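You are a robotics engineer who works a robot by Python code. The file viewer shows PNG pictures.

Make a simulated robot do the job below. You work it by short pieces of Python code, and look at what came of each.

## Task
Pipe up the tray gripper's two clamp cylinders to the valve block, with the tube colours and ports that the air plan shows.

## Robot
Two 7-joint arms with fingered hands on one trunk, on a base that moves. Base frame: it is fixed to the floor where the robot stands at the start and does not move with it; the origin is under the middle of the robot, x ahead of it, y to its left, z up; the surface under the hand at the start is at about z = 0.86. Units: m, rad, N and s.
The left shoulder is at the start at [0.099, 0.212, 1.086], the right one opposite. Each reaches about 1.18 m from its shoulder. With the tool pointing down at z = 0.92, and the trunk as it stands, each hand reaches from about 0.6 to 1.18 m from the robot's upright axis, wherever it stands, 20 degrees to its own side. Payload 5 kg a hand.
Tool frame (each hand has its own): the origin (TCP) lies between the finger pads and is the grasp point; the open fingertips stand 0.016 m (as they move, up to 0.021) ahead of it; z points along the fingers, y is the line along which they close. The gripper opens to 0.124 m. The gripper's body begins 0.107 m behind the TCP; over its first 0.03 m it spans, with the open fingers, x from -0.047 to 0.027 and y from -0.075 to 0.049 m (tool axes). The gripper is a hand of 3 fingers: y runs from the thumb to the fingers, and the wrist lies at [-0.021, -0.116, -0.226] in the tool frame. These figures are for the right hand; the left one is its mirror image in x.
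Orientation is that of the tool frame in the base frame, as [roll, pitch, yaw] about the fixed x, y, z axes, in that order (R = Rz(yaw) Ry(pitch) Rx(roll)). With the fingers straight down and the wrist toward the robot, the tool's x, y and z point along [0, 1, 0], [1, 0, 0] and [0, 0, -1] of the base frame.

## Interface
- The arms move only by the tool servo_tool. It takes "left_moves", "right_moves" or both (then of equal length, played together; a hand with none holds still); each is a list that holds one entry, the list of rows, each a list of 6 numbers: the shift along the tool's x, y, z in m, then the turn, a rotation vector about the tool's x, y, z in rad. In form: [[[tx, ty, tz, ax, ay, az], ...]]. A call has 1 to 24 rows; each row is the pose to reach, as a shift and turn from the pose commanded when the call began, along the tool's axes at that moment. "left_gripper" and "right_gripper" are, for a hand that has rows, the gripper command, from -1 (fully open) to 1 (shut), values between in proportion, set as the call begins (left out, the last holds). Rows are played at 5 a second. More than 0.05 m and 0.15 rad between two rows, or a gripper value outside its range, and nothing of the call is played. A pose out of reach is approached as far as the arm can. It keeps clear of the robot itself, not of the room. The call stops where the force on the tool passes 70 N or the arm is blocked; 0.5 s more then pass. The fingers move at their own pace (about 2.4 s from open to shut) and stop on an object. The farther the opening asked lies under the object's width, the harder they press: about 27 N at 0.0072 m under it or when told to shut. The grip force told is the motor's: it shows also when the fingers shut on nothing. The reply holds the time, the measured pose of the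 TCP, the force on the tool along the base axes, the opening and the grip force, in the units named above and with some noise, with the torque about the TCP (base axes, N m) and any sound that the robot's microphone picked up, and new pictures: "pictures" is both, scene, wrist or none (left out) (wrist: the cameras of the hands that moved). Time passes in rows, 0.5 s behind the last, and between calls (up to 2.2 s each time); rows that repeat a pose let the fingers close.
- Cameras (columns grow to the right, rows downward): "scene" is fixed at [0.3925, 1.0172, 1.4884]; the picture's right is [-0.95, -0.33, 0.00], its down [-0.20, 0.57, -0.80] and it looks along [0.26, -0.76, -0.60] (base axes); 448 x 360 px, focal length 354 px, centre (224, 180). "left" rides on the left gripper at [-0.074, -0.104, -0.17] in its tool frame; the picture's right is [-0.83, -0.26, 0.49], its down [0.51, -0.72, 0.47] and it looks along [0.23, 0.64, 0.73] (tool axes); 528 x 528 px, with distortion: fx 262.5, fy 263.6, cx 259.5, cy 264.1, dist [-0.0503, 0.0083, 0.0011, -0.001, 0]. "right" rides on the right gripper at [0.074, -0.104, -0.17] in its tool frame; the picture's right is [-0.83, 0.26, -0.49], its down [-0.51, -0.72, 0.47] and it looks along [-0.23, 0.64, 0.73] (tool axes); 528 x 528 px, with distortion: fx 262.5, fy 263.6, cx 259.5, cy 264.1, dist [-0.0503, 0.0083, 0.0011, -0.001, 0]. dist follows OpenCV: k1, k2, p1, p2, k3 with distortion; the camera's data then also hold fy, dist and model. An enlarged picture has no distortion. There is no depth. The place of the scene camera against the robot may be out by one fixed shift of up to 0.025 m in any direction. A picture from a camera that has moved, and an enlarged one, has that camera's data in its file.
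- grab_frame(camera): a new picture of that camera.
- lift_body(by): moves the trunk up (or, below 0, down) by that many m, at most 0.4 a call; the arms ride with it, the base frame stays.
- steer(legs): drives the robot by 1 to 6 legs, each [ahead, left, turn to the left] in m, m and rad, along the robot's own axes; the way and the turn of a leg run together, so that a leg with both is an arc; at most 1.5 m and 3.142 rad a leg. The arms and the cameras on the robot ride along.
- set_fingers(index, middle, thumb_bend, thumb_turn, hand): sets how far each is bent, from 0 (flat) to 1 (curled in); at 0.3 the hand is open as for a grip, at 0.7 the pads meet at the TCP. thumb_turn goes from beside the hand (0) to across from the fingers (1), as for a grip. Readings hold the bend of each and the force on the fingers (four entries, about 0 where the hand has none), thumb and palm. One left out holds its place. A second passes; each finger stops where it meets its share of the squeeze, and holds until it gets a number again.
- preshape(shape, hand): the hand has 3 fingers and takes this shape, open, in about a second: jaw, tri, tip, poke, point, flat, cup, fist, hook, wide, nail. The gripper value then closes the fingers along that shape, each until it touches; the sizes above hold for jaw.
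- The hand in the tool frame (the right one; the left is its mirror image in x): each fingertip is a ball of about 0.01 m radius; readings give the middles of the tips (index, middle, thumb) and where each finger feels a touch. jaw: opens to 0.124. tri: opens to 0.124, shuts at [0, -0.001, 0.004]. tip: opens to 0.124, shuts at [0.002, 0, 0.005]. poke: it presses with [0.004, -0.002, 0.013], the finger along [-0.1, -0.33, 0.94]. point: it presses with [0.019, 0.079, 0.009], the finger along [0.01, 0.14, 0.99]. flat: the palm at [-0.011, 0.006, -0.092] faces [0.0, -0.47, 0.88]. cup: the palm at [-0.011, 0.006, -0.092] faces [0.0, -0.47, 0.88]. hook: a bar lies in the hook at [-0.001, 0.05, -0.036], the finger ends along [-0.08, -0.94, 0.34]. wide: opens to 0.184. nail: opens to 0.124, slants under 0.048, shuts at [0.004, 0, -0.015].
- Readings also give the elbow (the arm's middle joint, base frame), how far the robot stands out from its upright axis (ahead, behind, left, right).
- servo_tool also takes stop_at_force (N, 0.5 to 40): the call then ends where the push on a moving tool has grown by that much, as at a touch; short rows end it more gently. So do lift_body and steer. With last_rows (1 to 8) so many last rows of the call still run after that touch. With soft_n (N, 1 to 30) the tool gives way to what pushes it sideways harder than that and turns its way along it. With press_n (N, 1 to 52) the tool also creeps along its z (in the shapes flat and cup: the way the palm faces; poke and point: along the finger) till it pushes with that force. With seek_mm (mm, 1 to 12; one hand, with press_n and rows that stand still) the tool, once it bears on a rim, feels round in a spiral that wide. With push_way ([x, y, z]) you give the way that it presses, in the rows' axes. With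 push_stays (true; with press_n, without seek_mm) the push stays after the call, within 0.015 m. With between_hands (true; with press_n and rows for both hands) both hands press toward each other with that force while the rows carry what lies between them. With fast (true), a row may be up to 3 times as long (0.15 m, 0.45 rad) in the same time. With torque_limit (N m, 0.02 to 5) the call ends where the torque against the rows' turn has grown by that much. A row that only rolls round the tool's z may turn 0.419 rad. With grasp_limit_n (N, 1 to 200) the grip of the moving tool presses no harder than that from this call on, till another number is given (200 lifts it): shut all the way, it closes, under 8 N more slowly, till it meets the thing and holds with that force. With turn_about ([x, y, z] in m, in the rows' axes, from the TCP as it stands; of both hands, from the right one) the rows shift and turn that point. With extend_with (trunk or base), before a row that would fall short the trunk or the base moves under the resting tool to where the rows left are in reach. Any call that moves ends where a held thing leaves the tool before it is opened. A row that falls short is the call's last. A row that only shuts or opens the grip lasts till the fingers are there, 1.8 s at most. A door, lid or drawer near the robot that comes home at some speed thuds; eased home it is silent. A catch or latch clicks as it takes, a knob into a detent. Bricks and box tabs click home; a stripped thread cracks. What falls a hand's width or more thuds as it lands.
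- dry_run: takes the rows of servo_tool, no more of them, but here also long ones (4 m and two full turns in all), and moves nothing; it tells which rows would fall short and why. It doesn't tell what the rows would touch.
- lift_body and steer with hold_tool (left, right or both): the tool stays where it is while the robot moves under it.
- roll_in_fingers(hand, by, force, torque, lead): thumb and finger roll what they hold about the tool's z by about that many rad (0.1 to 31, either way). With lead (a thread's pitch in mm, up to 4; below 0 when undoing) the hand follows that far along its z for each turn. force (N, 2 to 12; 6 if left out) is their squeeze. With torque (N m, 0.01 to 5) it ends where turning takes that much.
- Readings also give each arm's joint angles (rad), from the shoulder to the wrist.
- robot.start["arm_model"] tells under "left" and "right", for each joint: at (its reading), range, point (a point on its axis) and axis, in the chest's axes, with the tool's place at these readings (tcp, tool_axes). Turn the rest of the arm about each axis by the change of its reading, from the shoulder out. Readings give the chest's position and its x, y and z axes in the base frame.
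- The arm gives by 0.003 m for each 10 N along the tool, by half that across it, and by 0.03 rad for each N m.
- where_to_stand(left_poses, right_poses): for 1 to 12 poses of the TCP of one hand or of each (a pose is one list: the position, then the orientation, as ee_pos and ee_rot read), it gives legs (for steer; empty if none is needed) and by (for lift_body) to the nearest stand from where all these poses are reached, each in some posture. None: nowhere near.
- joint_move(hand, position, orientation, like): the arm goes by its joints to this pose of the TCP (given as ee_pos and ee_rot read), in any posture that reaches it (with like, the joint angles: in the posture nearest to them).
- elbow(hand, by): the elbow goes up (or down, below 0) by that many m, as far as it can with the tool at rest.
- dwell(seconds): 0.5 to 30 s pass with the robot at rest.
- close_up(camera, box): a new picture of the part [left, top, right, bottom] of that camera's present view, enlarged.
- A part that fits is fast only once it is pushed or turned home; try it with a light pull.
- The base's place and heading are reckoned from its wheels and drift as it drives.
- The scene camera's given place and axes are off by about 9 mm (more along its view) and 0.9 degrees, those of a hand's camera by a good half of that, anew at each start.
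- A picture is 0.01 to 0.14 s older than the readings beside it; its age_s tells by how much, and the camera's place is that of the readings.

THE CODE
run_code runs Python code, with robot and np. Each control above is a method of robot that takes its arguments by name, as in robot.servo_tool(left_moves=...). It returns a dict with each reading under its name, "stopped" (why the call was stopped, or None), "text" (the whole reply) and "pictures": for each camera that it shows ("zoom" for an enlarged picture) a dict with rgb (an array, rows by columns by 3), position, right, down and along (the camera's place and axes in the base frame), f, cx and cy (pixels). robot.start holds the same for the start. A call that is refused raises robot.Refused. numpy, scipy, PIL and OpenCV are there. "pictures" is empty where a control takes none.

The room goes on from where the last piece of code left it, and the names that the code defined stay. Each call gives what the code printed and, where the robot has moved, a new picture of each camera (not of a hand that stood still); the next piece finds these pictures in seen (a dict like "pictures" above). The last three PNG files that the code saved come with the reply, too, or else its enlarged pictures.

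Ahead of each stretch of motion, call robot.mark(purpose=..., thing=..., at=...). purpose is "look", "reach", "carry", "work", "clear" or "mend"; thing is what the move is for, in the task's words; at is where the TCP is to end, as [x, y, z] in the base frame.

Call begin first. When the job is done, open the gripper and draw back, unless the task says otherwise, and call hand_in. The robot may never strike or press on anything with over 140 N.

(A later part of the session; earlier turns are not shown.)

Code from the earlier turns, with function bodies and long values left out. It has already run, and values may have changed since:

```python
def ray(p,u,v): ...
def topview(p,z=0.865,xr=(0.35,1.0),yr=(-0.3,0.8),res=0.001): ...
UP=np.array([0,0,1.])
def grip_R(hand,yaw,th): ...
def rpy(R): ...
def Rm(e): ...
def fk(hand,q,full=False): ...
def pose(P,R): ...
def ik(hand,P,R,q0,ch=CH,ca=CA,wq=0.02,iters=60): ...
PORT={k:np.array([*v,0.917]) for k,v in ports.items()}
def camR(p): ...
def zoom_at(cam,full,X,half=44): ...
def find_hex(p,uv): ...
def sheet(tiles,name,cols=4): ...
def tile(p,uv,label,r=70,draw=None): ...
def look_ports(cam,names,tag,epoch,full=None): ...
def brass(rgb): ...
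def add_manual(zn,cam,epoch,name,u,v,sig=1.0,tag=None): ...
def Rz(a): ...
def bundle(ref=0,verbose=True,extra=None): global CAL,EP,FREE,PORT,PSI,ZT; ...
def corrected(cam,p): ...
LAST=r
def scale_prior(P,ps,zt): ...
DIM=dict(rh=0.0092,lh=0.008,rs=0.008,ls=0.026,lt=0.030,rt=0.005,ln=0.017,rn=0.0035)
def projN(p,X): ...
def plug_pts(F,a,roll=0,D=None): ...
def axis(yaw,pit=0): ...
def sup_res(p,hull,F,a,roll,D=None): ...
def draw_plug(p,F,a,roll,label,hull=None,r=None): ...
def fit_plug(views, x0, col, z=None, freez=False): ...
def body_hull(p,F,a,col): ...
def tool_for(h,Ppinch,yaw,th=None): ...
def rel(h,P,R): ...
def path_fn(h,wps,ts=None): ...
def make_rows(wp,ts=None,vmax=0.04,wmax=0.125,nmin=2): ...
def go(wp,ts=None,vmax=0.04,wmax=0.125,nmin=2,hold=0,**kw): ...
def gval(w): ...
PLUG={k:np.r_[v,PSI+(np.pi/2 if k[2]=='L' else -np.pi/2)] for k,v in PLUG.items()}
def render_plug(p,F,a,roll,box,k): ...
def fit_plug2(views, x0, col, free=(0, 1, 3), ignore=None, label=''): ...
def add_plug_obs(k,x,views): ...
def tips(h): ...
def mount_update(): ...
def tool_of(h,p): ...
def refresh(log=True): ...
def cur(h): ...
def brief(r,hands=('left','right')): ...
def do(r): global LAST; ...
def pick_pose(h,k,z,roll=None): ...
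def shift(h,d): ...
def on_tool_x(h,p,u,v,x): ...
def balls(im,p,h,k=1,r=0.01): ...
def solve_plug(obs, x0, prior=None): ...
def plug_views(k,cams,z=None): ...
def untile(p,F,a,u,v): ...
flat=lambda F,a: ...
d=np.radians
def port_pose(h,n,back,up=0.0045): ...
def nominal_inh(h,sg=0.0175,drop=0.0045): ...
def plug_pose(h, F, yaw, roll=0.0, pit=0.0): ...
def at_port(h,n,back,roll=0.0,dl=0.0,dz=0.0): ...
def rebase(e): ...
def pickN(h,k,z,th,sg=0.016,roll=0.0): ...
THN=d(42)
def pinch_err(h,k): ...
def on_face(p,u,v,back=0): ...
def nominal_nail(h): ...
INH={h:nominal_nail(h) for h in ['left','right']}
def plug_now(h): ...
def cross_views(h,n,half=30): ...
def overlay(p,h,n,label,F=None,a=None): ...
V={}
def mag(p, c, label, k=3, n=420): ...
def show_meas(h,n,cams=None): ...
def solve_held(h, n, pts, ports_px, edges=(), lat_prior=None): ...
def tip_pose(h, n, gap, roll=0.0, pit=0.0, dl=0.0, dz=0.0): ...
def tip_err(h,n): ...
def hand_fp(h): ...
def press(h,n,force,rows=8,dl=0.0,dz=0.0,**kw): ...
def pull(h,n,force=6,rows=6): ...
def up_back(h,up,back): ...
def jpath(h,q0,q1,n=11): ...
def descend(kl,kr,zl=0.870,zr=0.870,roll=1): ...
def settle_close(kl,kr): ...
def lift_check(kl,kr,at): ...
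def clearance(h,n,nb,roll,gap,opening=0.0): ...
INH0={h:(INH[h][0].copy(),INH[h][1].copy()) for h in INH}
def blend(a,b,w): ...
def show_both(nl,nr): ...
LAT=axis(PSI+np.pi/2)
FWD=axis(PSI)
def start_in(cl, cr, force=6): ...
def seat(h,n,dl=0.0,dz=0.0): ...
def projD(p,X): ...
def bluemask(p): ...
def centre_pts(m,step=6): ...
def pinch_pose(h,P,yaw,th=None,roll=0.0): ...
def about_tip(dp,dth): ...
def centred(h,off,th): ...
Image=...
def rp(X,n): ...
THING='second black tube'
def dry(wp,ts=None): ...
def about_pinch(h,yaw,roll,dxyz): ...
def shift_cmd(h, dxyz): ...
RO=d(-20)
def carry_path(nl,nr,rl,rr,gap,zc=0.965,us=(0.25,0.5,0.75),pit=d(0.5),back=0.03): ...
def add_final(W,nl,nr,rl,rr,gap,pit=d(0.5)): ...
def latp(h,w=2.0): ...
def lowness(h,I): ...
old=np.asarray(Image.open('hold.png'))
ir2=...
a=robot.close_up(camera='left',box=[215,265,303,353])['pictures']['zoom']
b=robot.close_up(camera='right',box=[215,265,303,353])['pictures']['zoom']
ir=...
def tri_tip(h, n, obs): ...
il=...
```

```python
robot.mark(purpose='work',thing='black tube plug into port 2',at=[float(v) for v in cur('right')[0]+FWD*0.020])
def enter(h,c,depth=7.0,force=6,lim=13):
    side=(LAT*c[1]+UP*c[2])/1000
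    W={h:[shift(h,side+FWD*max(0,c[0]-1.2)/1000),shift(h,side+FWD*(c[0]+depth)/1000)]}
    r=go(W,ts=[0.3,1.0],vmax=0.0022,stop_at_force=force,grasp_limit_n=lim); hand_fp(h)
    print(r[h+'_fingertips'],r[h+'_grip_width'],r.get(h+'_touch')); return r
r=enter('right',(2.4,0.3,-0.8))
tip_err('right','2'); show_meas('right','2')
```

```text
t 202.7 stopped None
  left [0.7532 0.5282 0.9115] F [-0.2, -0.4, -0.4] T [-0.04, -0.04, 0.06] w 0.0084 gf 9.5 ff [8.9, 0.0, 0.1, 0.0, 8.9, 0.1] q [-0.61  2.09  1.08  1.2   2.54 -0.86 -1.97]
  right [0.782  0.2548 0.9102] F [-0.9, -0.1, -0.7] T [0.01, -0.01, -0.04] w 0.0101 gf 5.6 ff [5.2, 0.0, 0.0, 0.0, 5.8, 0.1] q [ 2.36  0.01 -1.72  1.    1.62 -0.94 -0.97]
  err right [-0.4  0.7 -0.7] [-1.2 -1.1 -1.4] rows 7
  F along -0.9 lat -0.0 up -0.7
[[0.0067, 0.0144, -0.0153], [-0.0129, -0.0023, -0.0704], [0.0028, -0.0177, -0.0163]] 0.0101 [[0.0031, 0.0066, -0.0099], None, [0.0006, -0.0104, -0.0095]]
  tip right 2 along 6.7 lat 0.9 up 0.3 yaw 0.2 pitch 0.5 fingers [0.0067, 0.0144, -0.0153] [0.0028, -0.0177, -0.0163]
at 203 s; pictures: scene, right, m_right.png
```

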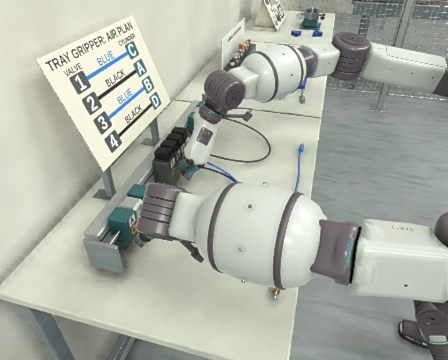

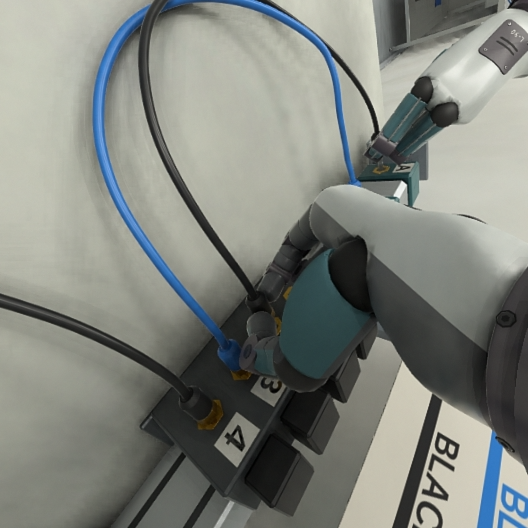

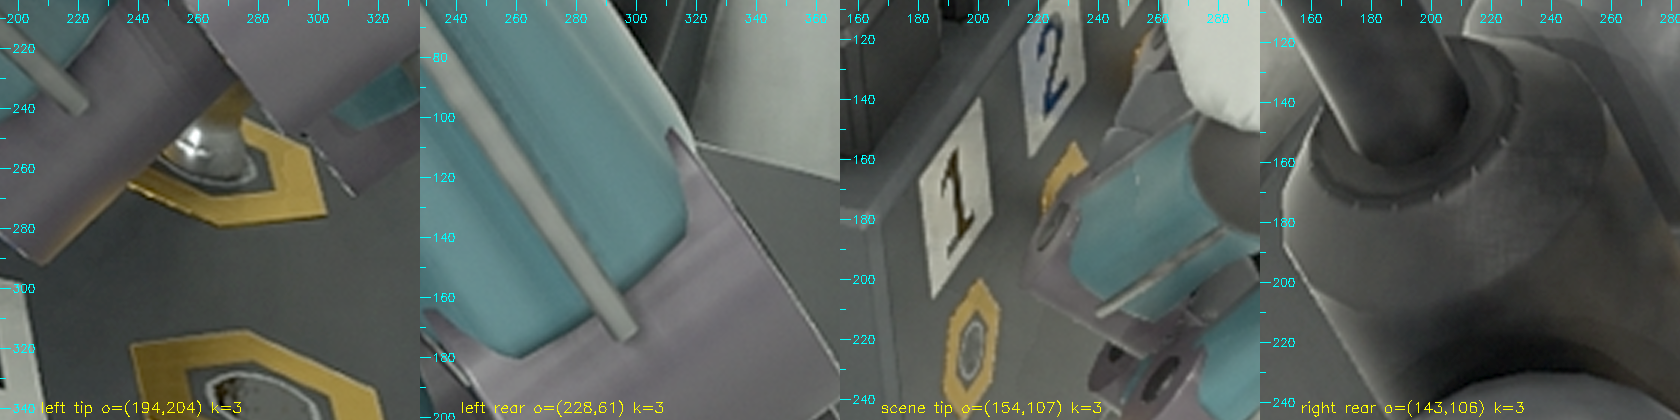

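```python
r=go({'right':[shift('right',FWD*0.004-UP*0.0004)]},vmax=0.002,stop_at_force=7,grasp_limit_n=13)
hand_fp('right'); print(r['right_fingertips'],r['right_grip_width'],r.get('right_touch'))
tip_err('right','2'); show_meas('right','2')
```

```text
t 203.7 stopped None
  left [0.7529 0.5282 0.9117] F [0.3, 0.5, 0.2] T [0.0, 0.03, 0.0] w 0.0084 gf 8.9 ff [8.9, 0.1, 0.0, 0.1, 8.9, 0.0] q [-0.61  2.09  1.08  1.2   2.54 -0.86 -1.97]
  right [0.7865 0.2541 0.9102] F [-4.4, -1.3, -0.4] T [0.0, -0.03, -0.04] w 0.0095 gf 12.8 ff [10.6, 0.0, 0.0, 0.1, 12.1, 0.0] q [ 2.35  0.   -1.71  0.99  1.63 -0.94 -0.98]
  err right [ 0.4 -0.9  0.4] [0.5 0.5 1.2] rows 3
  F along -4.5 lat -1.0 up -0.4
[[0.0063, 0.0134, -0.0145], [-0.0129, -0.0023, -0.0704], [0.0028, -0.0177, -0.0163]] 0.0095 [[0.0013, 0.0055, -0.0084], None, [-0.0013, -0.01, -0.007]]
  tip right 2 along 11.1 lat 0.0 up 0.2 yaw 0.3 pitch 0.5 fingers [0.0063, 0.0134, -0.0145] [0.0028, -0.0177, -0.0163]
at 204 s; pictures: scene, m_right.png
```

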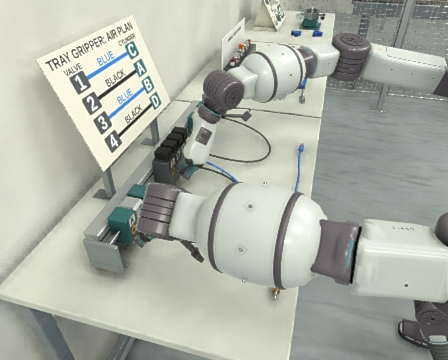

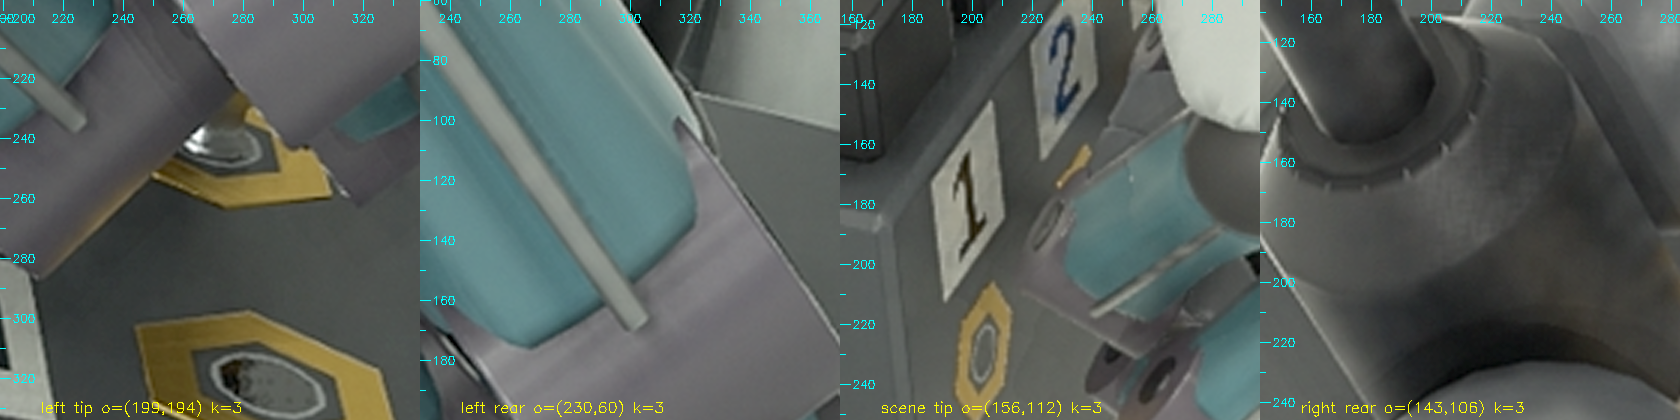

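```python
def inhand_from_rear(h,u,v,pit=d(1.5)):
    P,R=cur(h); p=V[h][h]; o,dd=ray(p,u+0.5,v+0.5); o=R.T@(o-P); dd=R.T@dd; a=R.T@axis(PSI,pit)
    T=np.array(LAST[h+'_fingertips'])[[0,2]]; M=T.mean(0); n=T[0]-T[1]; n-=a*(n@a); n/=np.linalg.norm(n)
    t=((M-o)@n)/(dd@n); F=o+dd*t+a*DIM['lt']; lowness(h,(F,a)); print(' tip rel port',rp(P+R@(F+a*DIM['ln']),'2' if h=='right' else 'A')); return F,a
I=inhand_from_rear('right',183.3,138.3); print(I)
I0=inhand_from_rear('right',199.7,150.7)
sheet([overlay(V['right']['right'],'right','2','now',cur('right')[0]+cur('right')[1]@I[0],cur('right')[1]@I[1])],'x.png',1)
print(centred('right',0.0015,d(39))); lowness('right',centred('right',0.0015,d(39)))
```

```text
low in pinch 6.3 mm, pinch s -13.0
 tip rel port [ 5.5 -1.6  1.4]
(array([-0.0025, -0.0038, -0.0029]), array([-0.819 , -0.0701,  0.5695]))
 low in pinch 5.0 mm, pinch s -15.8
 tip rel port [ 8.3 -1.   2.7]
(array([-0.0084, -0.002 , -0.0026]), array([-0.7771,  0.    ,  0.6293]))
 low in pinch 1.8 mm, pinch s -18.1
at 204 s; pictures: x.png
```

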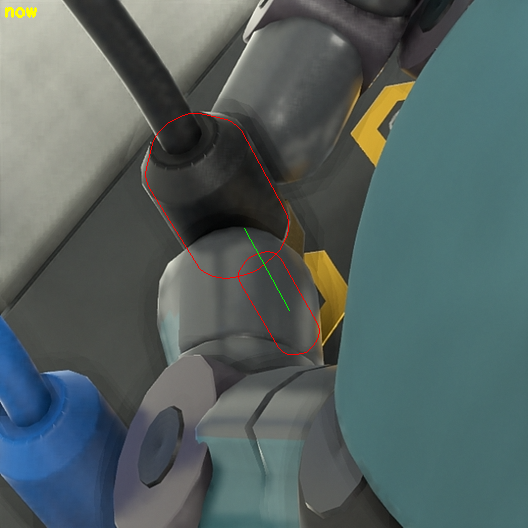

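```python
def deepen(h,down,back,op=0.0185):
    P,R=cur(h); a=R.T@FWD; n=np.array([0,1.0,0]); dn=np.cross(n,a); dn/=np.linalg.norm(dn); dn*=np.sign(dn[2]); dv=R@dn*down-FWD*back; print('move',np.round([dv@FWD,dv@LAT,dv[2]],4))
    r=go({h:[(P,R),(P+dv,R)]},ts=[0.35,1.0],vmax=0.004,nmin=4,stop_at_force=4,**{h+'_gripper':gval(op)})
    print(r[h+'_fingertips'],r[h+'_grip_width'],r.get(h+'_touch')); return r
robot.mark(purpose='work',thing='black tube plug at port 2 (deeper grip for the push)',at=[float(v) for v in cur('right')[0]-UP*0.006])
r=deepen('right',0.006,0.0018)
INH['right']=centred('right',0.0015,d(37))
V['right']=cross_views('right','2'); sheet([overlay(p,'right','2',c) for c,p in V['right'].items()],'x.png',3); tip_err('right','2')
```

```text
move [-0.0018 -0.0021 -0.0056]
t 206.5 stopped None
  left [0.7532 0.5281 0.9115] F [0.1, 0.1, -0.2] T [0.03, -0.01, 0.01] w 0.0084 gf 8.8 ff [8.9, 0.0, 0.0, 0.0, 8.9, 0.1] q [-0.61  2.09  1.08  1.2   2.54 -0.86 -1.97]
  right [0.785  0.252  0.9034] F [-0.4, 0.2, 0.7] T [0.01, -0.04, 0.01] w 0.0191 gf 0.1 ff [0.0, 0.0, 0.0, 0.1, 0.0, 0.1] q [ 2.34  0.01 -1.71  1.    1.62 -0.94 -0.98]
  err right [ 0.2  0.  -1.2] [-0.7  0.2  0.2] rows 4
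[[0.0052, 0.0191, -0.0146], [-0.0123, -0.0054, -0.0565], [0.0031, -0.0201, -0.0168]] 0.0191 None
  tip right 2 along 8.8 lat 0.6 up -3.5 yaw 3.0 pitch -2.0 fingers [0.0052, 0.0191, -0.0146] [0.0031, -0.0201, -0.0168]
at 206 s; pictures: scene, right, x.png
```

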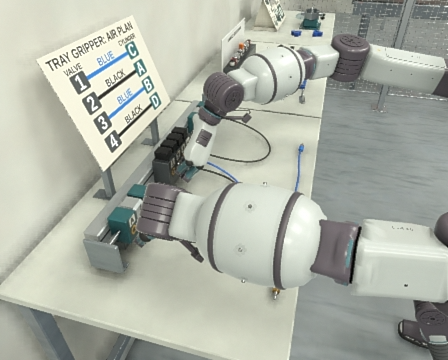

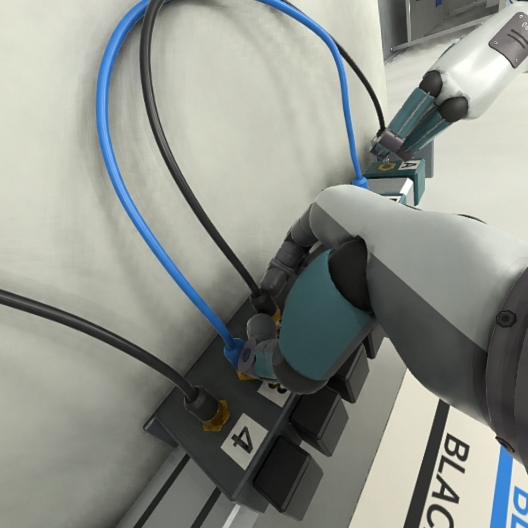

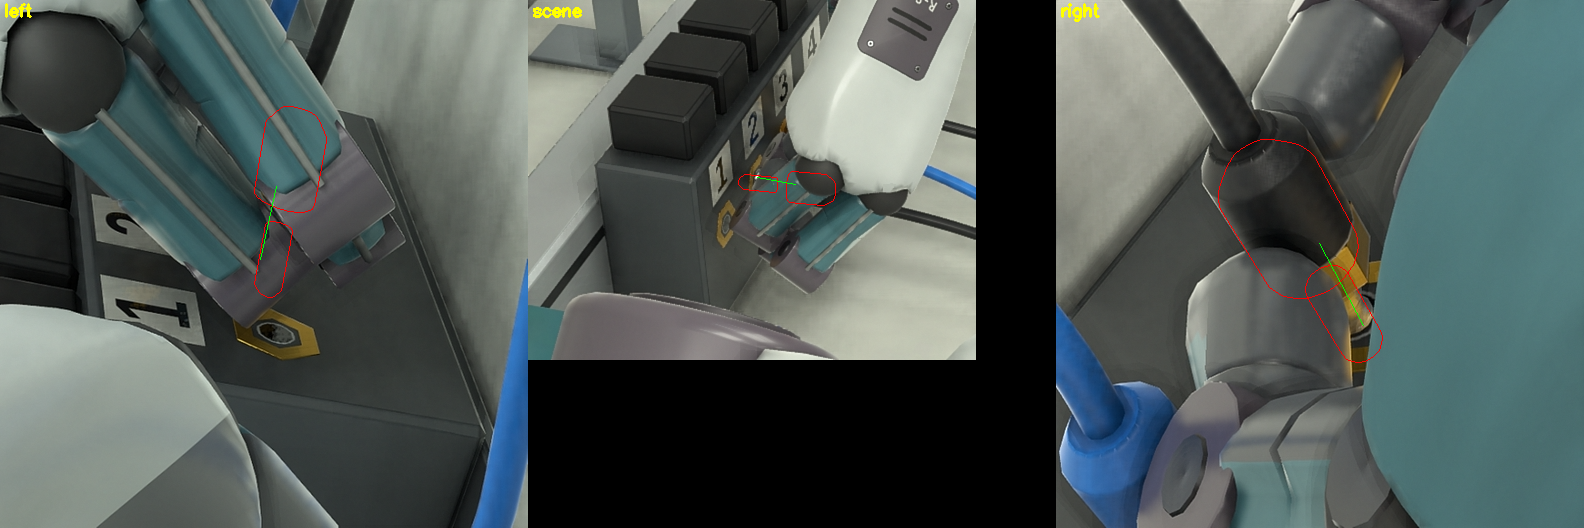

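```python
r=go({'right':[shift('right',[0,0,0])]},hold=2,right_gripper=1.0,grasp_limit_n=13)
print(r['right_fingertips'],r['right_grip_width'],r.get('right_touch')); hand_fp('right')
P,R=cur('right'); tc=(np.array(r['right_touch'][0])+np.array(r['right_touch'][2]))/2
print('touch centre',tc,rp(P+R@tc,'2'))
show_meas('right','2')
```

```text
t 208.3 stopped None
  left [0.7532 0.5281 0.9114] F [-1.2, 0.2, 0.1] T [-0.01, 0.02, 0.02] w 0.0084 gf 9.4 ff [8.9, 0.0, 0.0, 0.1, 9.0, 0.0] q [-0.61  2.09  1.08  1.2   2.54 -0.86 -1.97]
  right [0.7851 0.2516 0.9034] F [-0.2, -1.7, 0.5] T [0.01, -0.01, -0.03] w 0.0102 gf 13.0 ff [10.2, 0.0, 0.0, 0.0, 11.5, 0.0] q [ 2.35  0.01 -1.71  1.    1.62 -0.94 -0.98]
  err right [ 0.1 -0.3  0.1] [ 0.4 -0.2 -1.2] rows 4
[[0.0058, 0.014, -0.0139], [-0.0119, -0.0035, -0.0702], [0.0028, -0.0167, -0.0174]] 0.0102 [[0.0062, 0.007, -0.015], None, [0.0017, -0.0091, -0.0147]]
  F along -0.3 lat -1.7 up 0.5
touch centre [ 0.0039 -0.0011 -0.0148] [-26.4  -0.1  -0.9]
at 208 s; pictures: scene, right, m_right.png
```

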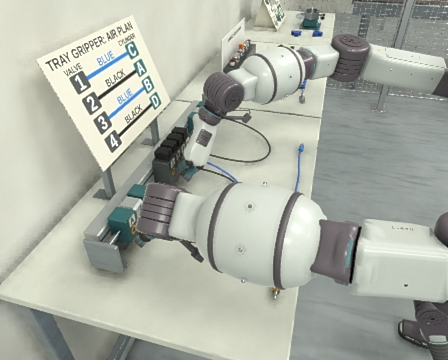

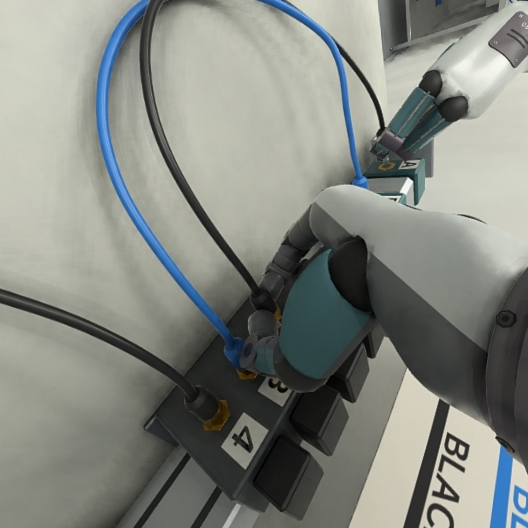

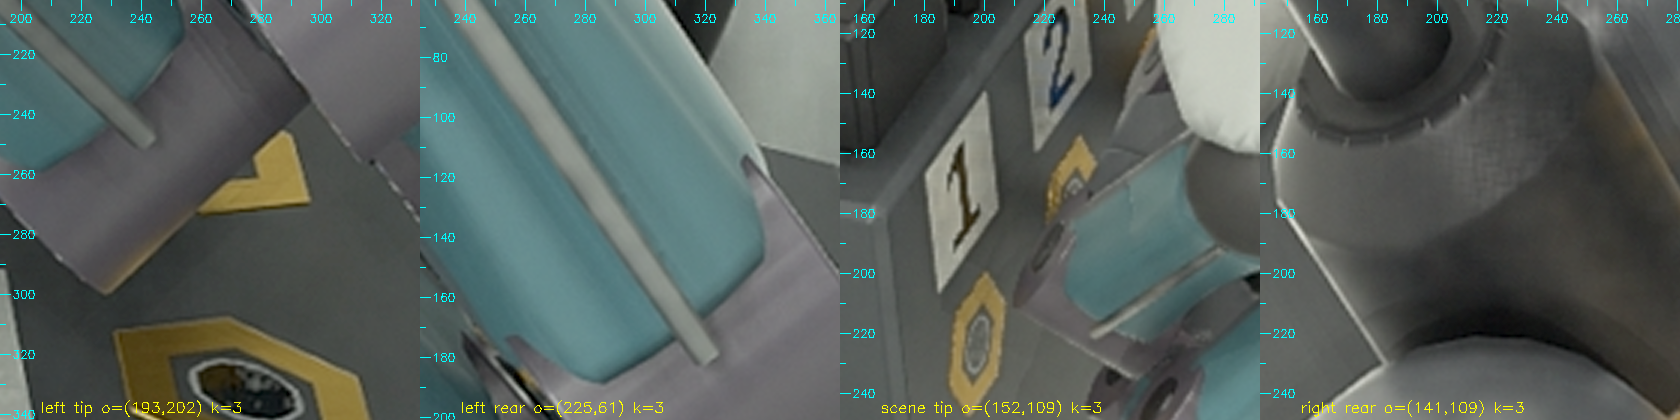

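```python
robot.mark(purpose='work',thing='black tube plug into port 2',at=[float(v) for v in cur('right')[0]+FWD*0.012])
r=seat('right','2',dz=0.0007)
print(r['right_fingertips'],r['right_grip_width'],r.get('right_touch'))
show_meas('right','2'); show_meas('left','A')
```

```text
t 210.3 stopped None
  left [0.7525 0.5278 0.9115] F [0.3, 1.0, 0.2] T [0.02, -0.01, 0.01] w 0.0084 gf 8.3 ff [8.9, 0.0, 0.1, 0.0, 9.0, 0.0] q [-0.61  2.09  1.08  1.2   2.54 -0.86 -1.97]
  right [0.7991 0.2539 0.9053] F [-20.9, -8.4, 0.0] T [0.05, -0.4, 0.26] w 0.0103 gf 27.1 ff [23.5, 9.2, 0.0, 0.0, 30.0, 0.0] q [ 2.33 -0.02 -1.69  0.92  1.63 -0.95 -1.04]
  > heard: snap
  tip right 2 along 22.9 lat 1.7 up -1.5 yaw 3.4 pitch -1.7 fingers [0.0068, 0.0128, -0.0149] [0.0046, -0.0167, -0.0164]
  F along -21.4 lat -7.0 up 0.0
t 211.8 stopped None
  left [0.7547 0.5282 0.9094] F [0.0, 0.3, -0.6] T [-0.01, -0.03, -0.02] w 0.0084 gf 8.9 ff [8.9, 0.0, 0.1, 0.0, 9.0, 0.0] q [-0.61  2.09  1.08  1.2   2.54 -0.86 -1.97]
  right [0.7973 0.2518 0.9031] F [7.0, 0.8, 1.8] T [0.03, 0.09, -0.13] w 0.0089 gf 27.2 ff [21.8, 0.1, 0.0, 0.0, 24.5, 0.0] q [ 2.33 -0.01 -1.69  0.95  1.62 -0.95 -1.01]
  tip right 2 along 21.1 lat -0.5 up -3.8 yaw 2.7 pitch -2.1 fingers [0.0068, 0.0128, -0.0149] [0.0022, -0.0154, -0.0165]
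  F along 7.0 lat 0.3 up 1.8
[[0.0068, 0.0128, -0.0149], [-0.0117, -0.0038, -0.0695], [0.0022, -0.0154, -0.0165]] 0.0089 [[0.0066, 0.0068, -0.0148], None, [0.0009, -0.0089, -0.0138]]
at 212 s; pictures: scene, right, m_right.png, m_left.png
```

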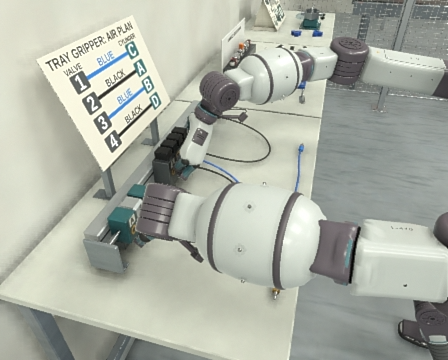

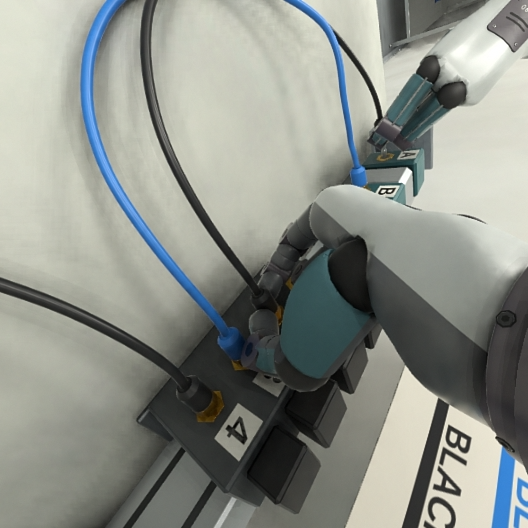

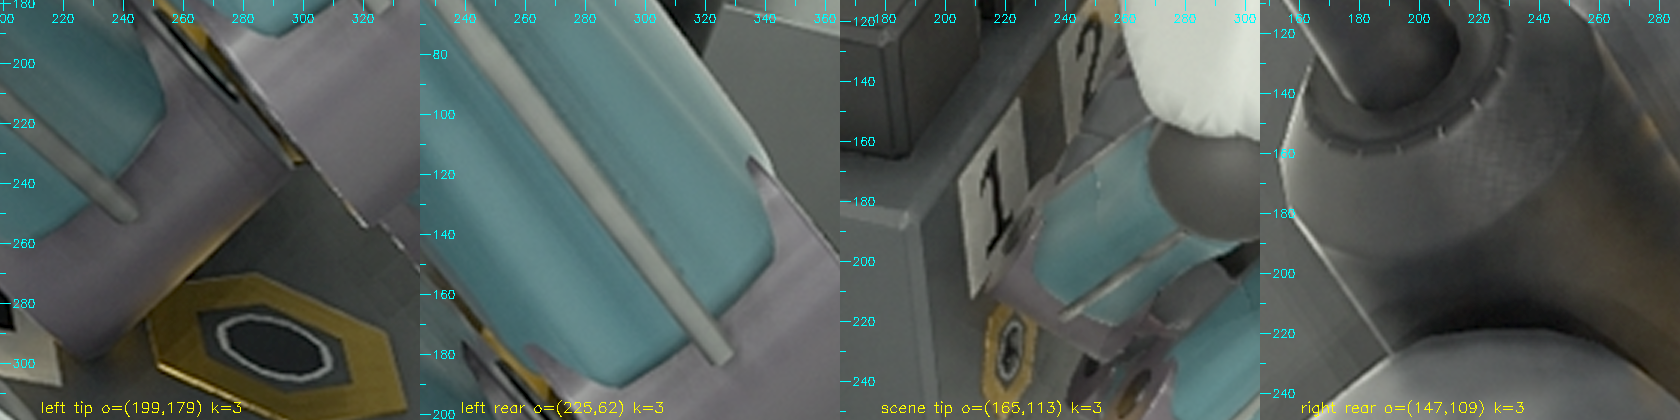

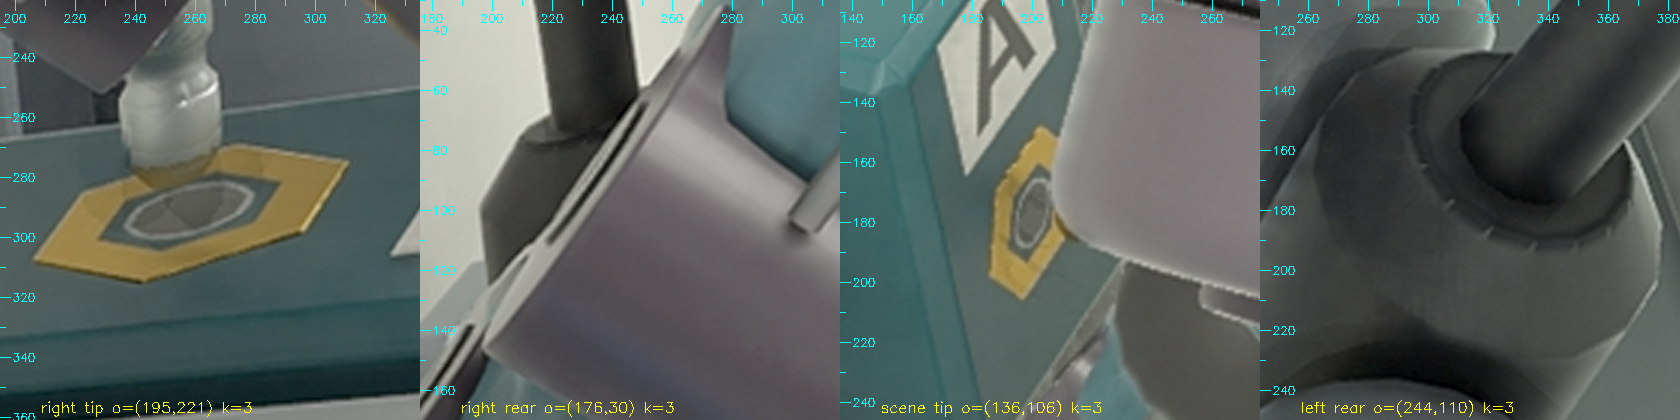

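```python
def release(h,thing,dist=0.04,op=0.017):
    P,R=cur(h); up=np.cross(FWD,R[:,1]); up*=np.sign(up[2]); out=-R[:,2]*0.7+up*0.3; out/=np.linalg.norm(out)
    robot.mark(purpose='clear',thing=thing,at=[float(v) for v in P+out*dist])
    r=go({h:[(P+out*0.0003,R),(P+out*dist,R)]},ts=[0.35,1.0],vmax=0.018,nmin=6,**{h+'_gripper':gval(op)})
    print(r[h+'_fingertips'],r[h+'_grip_width'],r.get(h+'_touch')); return r
r=release('right','black tube plug in port 2')
show_meas('left','A')
tl=[]
for cam in ['left','scene']:
    full=robot.grab_frame(camera=cam)['pictures'][cam]; p=zoom_at(cam,corrected(cam,full),PORT['2']-FWD*0.01,half=26 if cam=='left' else 22); tl.append(np.asarray(p['rgb']).astype(np.uint8))
im=np.zeros((528,1056,3),np.uint8); im[:,:528]=tl[0]; im[:tl[1].shape[0],528:528+tl[1].shape[1]]=tl[1]; Image.fromarray(im).save('p3.png')
```

```text
t 215.1 stopped None
  left [0.7542 0.5281 0.9098] F [-0.5, 0.4, 0.2] T [0.01, 0.03, -0.02] w 0.0084 gf 8.7 ff [8.9, 0.0, 0.0, 0.1, 9.0, 0.0] q [-0.61  2.09  1.08  1.2   2.54 -0.86 -1.97]
  right [0.7758 0.2632 0.9386] F [0.1, -0.1, -0.3] T [0.0, -0.01, -0.01] w 0.0176 gf 0.1 ff [0.0, 0.1, 0.0, 0.0, 0.0, 0.0] q [ 2.37  0.   -1.67  1.    1.6  -0.99 -0.96]
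  err right [-3.7  1.1  1.2] [ 1.1 -3.2  5.8] rows 6
[[0.0052, 0.0182, -0.0141], [-0.0134, -0.0045, -0.0579], [0.0021, -0.0189, -0.0172]] 0.0176 None
at 215 s; pictures: scene, right, m_left.png, p3.png
```

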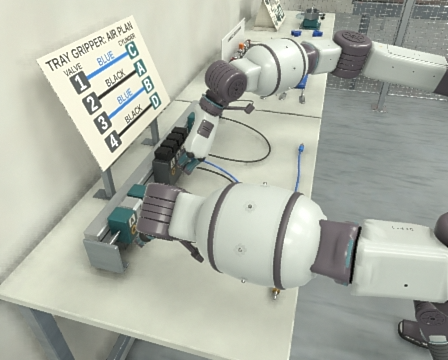

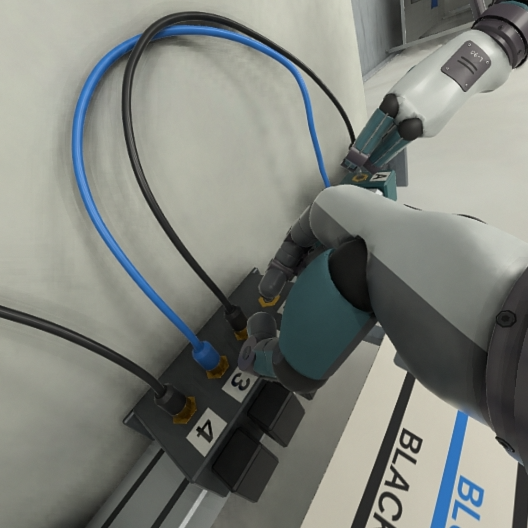

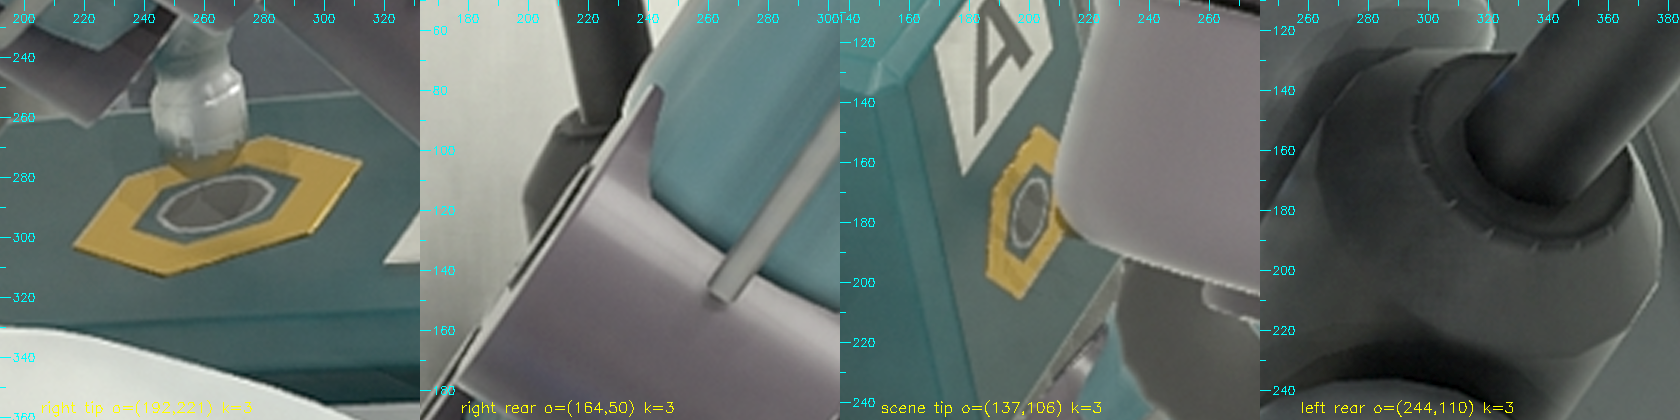

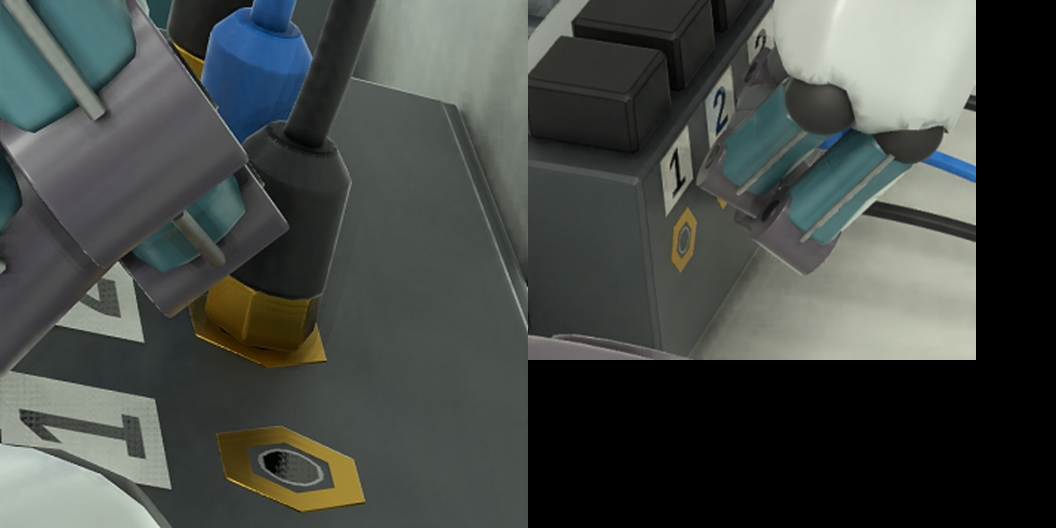

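```python
x=tri_tip('left','A',{'right':((258.7,265.3),(264,289.3)),'scene':((216,178),(200,176.3))})
robot.mark(purpose='work',thing='black tube plug into port A',at=[float(v) for v in cur('left')[0]+FWD*0.021])
r=enter('left',(-(x[0]+3.5),-x[1]*0.8,-x[2]*0.8-0.2),depth=8.0,lim=14)
tip_err('left','A'); show_meas('left','A')
```

```text
left tip: along -3.1 lat -0.7 up 0.0 res [0.18 0.21 0.18 0.17] sd per 0.2mm [0.17 0.21 0.18]
t 217.2 stopped None
  left [0.7639 0.5299 0.9101] F [-4.0, 0.4, -0.9] T [-0.02, -0.01, 0.01] w 0.0087 gf 13.3 ff [9.6, 0.0, 0.0, 0.0, 10.2, 0.0] q [-0.62  2.12  1.09  1.15  2.56 -0.87 -1.99]
  right [0.7759 0.2631 0.9379] F [0.2, 0.6, 0.2] T [-0.02, -0.03, 0.03] w 0.0175 gf 0.0 ff [0.1, 0.0, 0.0, 0.0, 0.0, 0.0] q [ 2.37  0.   -1.67  1.    1.6  -0.99 -0.96]
  err left [-1.4  0.5  0.4] [-0.7 -1.   0.3] rows 8
  F along -4.0 lat 0.7 up -0.9
[[-0.0053, 0.0129, -0.0136], [0.0126, -0.0024, -0.0707], [-0.0035, -0.0183, -0.0165]] 0.0087 [[-0.0017, 0.0065, -0.0095], None, [-0.0011, -0.0098, -0.0087]]
  tip left A along 6.6 lat -1.3 up 0.6 yaw -0.1 pitch 0.7 fingers [-0.0053, 0.0129, -0.0136] [-0.0035, -0.0183, -0.0165]
at 217 s; pictures: scene, left, m_left.png
```

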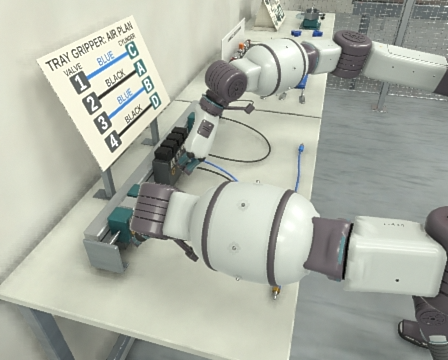

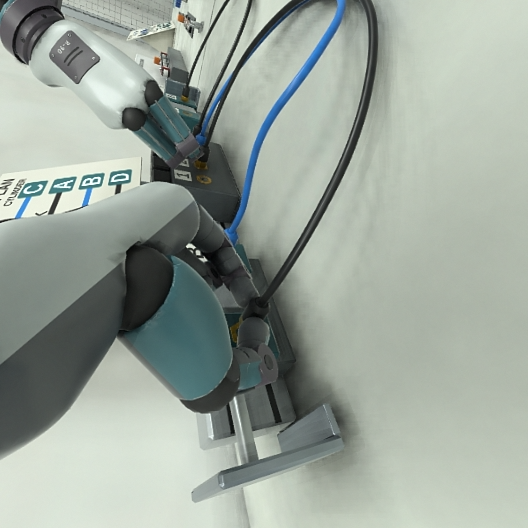

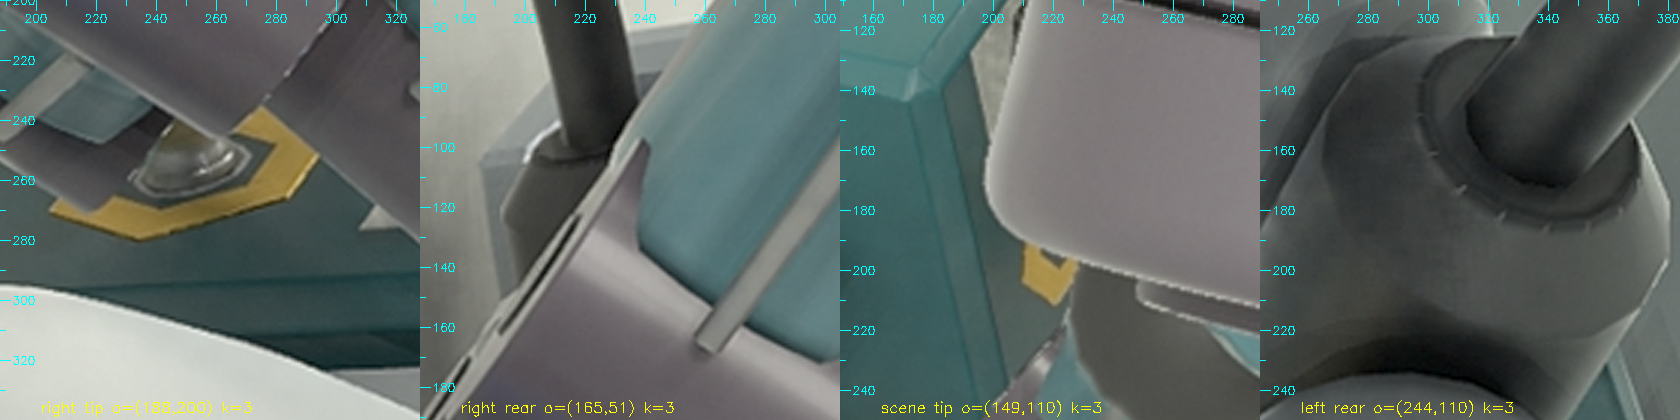

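```python
r=seat('left','A',dz=-0.0004)
print(r['left_fingertips'],r['left_grip_width'],r.get('left_touch'))
show_meas('left','A')
```

```text
t 219.4 stopped None
  left [0.7756 0.5302 0.9119] F [-14.9, -1.9, -0.1] T [0.03, -0.07, -0.02] w 0.0088 gf 27.0 ff [26.9, 0.0, 0.1, 0.1, 25.6, 0.0] q [-0.65  2.15  1.11  1.09  2.58 -0.9  -2.01]
  right [0.7753 0.2628 0.9395] F [0.5, 1.1, -0.5] T [-0.01, -0.02, 0.01] w 0.0175 gf 0.1 ff [0.1, 0.0, 0.0, 0.0, 0.0, 0.1] q [ 2.37  0.   -1.67  1.    1.6  -0.99 -0.96]
  > heard: snap
  tip left A along 18.3 lat -1.8 up 2.5 yaw -0.3 pitch 0.5 fingers [-0.0053, 0.0129, -0.0136] [-0.0051, -0.018, -0.0156]
  F along -15.0 lat -0.9 up -0.1
t 220.7 stopped None
  left [0.7743 0.531  0.9096] F [4.8, 2.2, 0.6] T [-0.03, 0.09, 0.14] w 0.0059 gf 26.7 ff [20.6, 0.0, 0.1, 0.1, 22.8, 0.0] q [-0.64  2.14  1.1   1.12  2.57 -0.88 -2.  ]
  right [0.7775 0.2636 0.9376] F [0.4, 0.0, -0.8] T [0.02, 0.0, -0.04] w 0.0175 gf 0.0 ff [0.1, 0.0, 0.0, 0.0, 0.1, 0.0] q [ 2.37  0.   -1.67  1.    1.6  -0.99 -0.96]
  tip left A along 17.1 lat -0.8 up 0.1 yaw -0.0 pitch 0.5 fingers [-0.0049, 0.0133, -0.013] [-0.0019, -0.0181, -0.016]
  F along 4.9 lat 1.9 up 0.6
[[-0.0049, 0.0133, -0.013], [0.0126, -0.0024, -0.0707], [-0.0019, -0.0181, -0.016]] 0.0059 [[-0.002, 0.0066, -0.006], None, [0.0019, -0.0098, -0.0068]]
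at 221 s; pictures: scene, left, m_left.png
```

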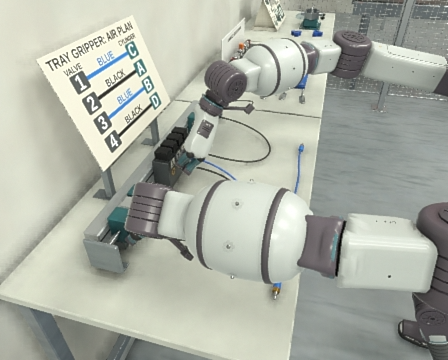

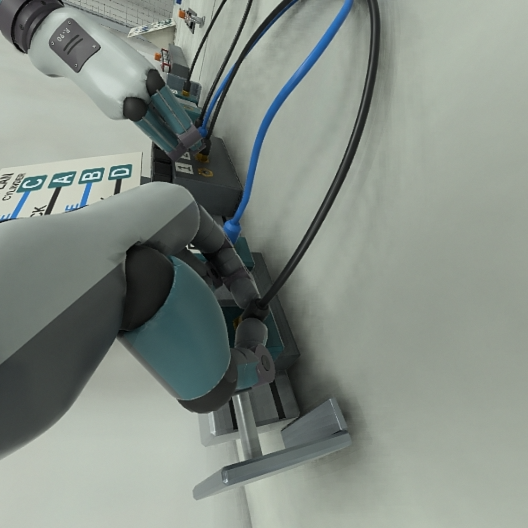

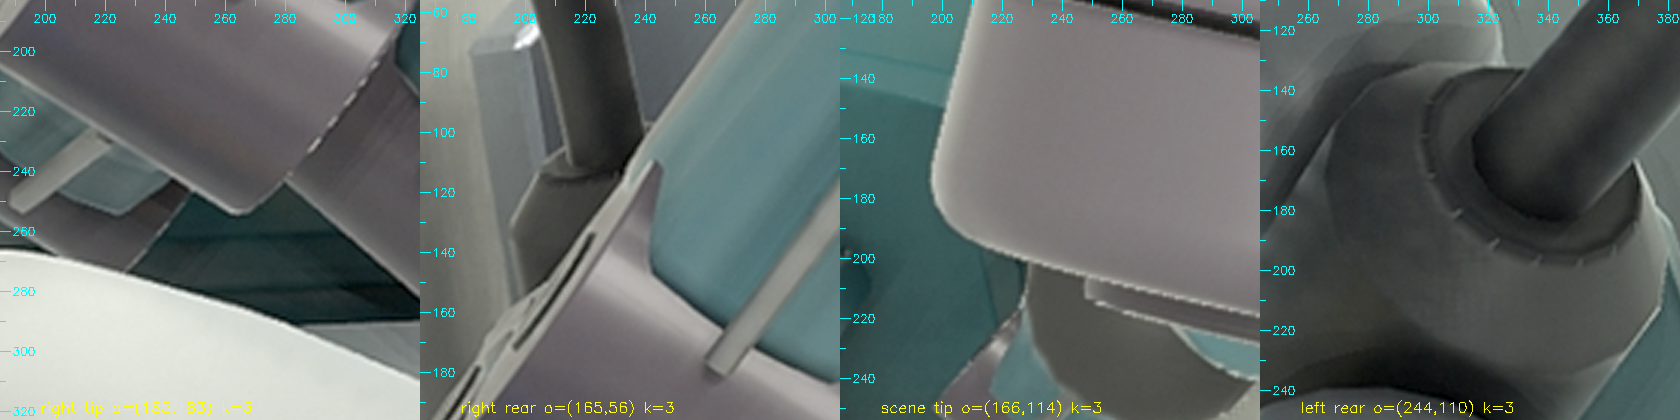

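```python
tiles=[]
for k,col in [('B2L','B'),('B2R','B')]:
    vs=plug_views(k,['scene'])
    x,c,t=fit_plug2(vs,[*PLUG[k],0,ZT,0],col,free=(0,1,2,3),label=k); print(k,np.round(x,4),np.degrees(x[2]),c); tiles+=t
sheet(tiles,'x.png',2)
INHsave=dict(INH); INH['left']=INH0['left']; INH['right']=INH0['right']
for ro in (20,25,28,31,34):
    print(ro,clearance('left','1','2',d(ro),-0.018),clearance('left','1','2',d(ro),-0.018,0.004))
INH['left']=centred('left',0.0015,d(38))
for ro in (28,31,34,38):
    print('centred',ro,clearance('left','1','2',d(ro),-0.018),clearance('left','1','2',d(ro),-0.018,0.004))
INH['left']=INH0['left']
```

```text
B2L [0.4391 0.557  1.5766 0.314  0.8672 0.    ] 90.33106922502095 14.382415704206327
B2R [ 0.4848 -0.0419 -1.5471  0.625   0.8672  0.    ] -88.642378340824 31.198759172902534
20 {'idx': 2.1, 'idx2': 2.2, 'idxhub': -1.0} {'idx': 1.3, 'idx2': 2.4, 'idxhub': -0.9}
25 {'idx': 5.0, 'idx2': 5.4, 'idxhub': 2.0} {'idx': 4.3, 'idx2': 5.8, 'idxhub': 2.4}
28 {'idx': 6.7, 'idx2': 7.3, 'idxhub': 3.9} {'idx': 5.9, 'idx2': 7.8, 'idxhub': 4.4}
31 {'idx': 8.3, 'idx2': 9.2, 'idxhub': 5.8} {'idx': 7.6, 'idx2': 9.8, 'idxhub': 6.4}
34 {'idx': 9.8, 'idx2': 11.1, 'idxhub': 7.7} {'idx': 9.1, 'idx2': 11.8, 'idxhub': 8.4}
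centred 28 {'idx': 3.4, 'idx2': 4.1, 'idxhub': 0.6} {'idx': 2.6, 'idx2': 4.7, 'idxhub': 1.3}
centred 31 {'idx': 5.0, 'idx2': 6.0, 'idxhub': 2.6} {'idx': 4.3, 'idx2': 6.7, 'idxhub': 3.4}
centred 34 {'idx': 6.5, 'idx2': 7.9, 'idxhub': 4.6} {'idx': 5.8, 'idx2': 8.7, 'idxhub': 5.4}
centred 38 {'idx': 8.5, 'idx2': 10.4, 'idxhub': 7.0} {'idx': 7.8, 'idx2': 11.4, 'idxhub': 8.1}
at 221 s; pictures: x.png
```

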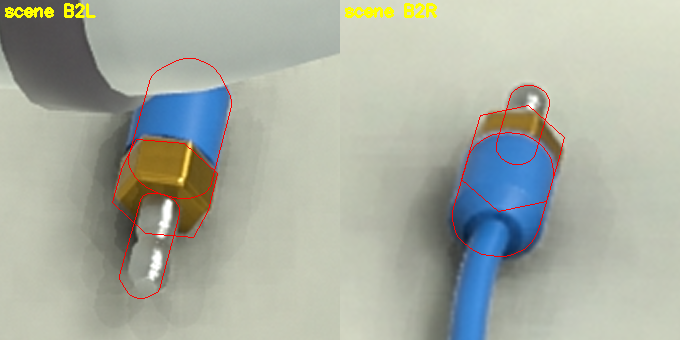

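```python
PLUG['B2L']=np.array([0.4388,0.5575,d(92)]); PLUG['B2R']=np.array([0.4848,-0.0415,d(-87.5)])
THING='second blue tube'
HL=pickN('left','B2L',0.912,THN,0.015,d(1.5)); HR=pickN('right','B2R',0.912,THN,0.015,d(2))
PL,RL=cur('left'); PR,RR=cur('right')
# left release first (short), then the travel
outL=-RL[:,2]*0.7+UP*0.3; outL/=np.linalg.norm(outL)
wL=[(PL+outL*0.0003,RL),(PL+outL*0.035,RL),pinch_pose('left',[0.59,0.545,0.965],d(46)),HL]
wR=[pinch_pose('right',[0.75,0.25,0.958],d(0),THN,d(-18)),pinch_pose('right',[0.71,0.21,0.968],d(-13),THN,d(-14)),pinch_pose('right',[0.59,0.085,0.965],d(-52),THN,d(-6)),HR]
for ts in ([0.05,0.2,0.6,1.0],[0.04,0.17,0.58,1.0]):
    try: rows=dry({'left':wL,'right':wR},ts); TS=ts; break
    except ValueError as e: print(ts,e)
print(np.round(np.array(rows['left_moves'][0])[:6,:3]*1000,1))
LO=d(30)
for nm,h,W in [('port1','left',tip_pose('left','1',-0.018,LO)),('C','right',tip_pose('right','C',-0.018,0.0))]:
    rr=robot.dry_run(**{h+'_moves':[[rel(h,*W)]]}); print(nm,rr['text'][:400])
```

```text
{'left_moves': 24, 'right_moves': 24} every row is in reach
left fingertips at the last pose, as now bent (base frame): [[0.452, 0.543, 0.911], [0.436, 0.517, 0.965], [0.421, 0.543, 0.914]]
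right fingertips at the last pose, as now bent (base frame): [[0.504, -0.025, 0.913], [0.479, -0.011, 0.955], [0.467, -0.026, 0.914]]
[[  0.   -0.   -0.1]
 [  0.1  -0.   -0.3]
 [  1.    0.   -2.8]
 [  3.7   0.1 -10.9]
 [  6.7   0.2 -22.5]
 [  7.1   0.  -33.2]]
port1 every row is in reach
left fingertips at the last pose, as now bent (base frame): [[0.779, 0.282, 0.924], [0.755, 0.323, 0.965], [0.778, 0.311, 0.912]]
C every row is in reach
right fingertips at the last pose, as now bent (base frame): [[0.795, 0.044, 0.92], [0.785, 0.021, 0.964], [0.797, 0.007, 0.923]]
at 221 s; pictures: scene
```

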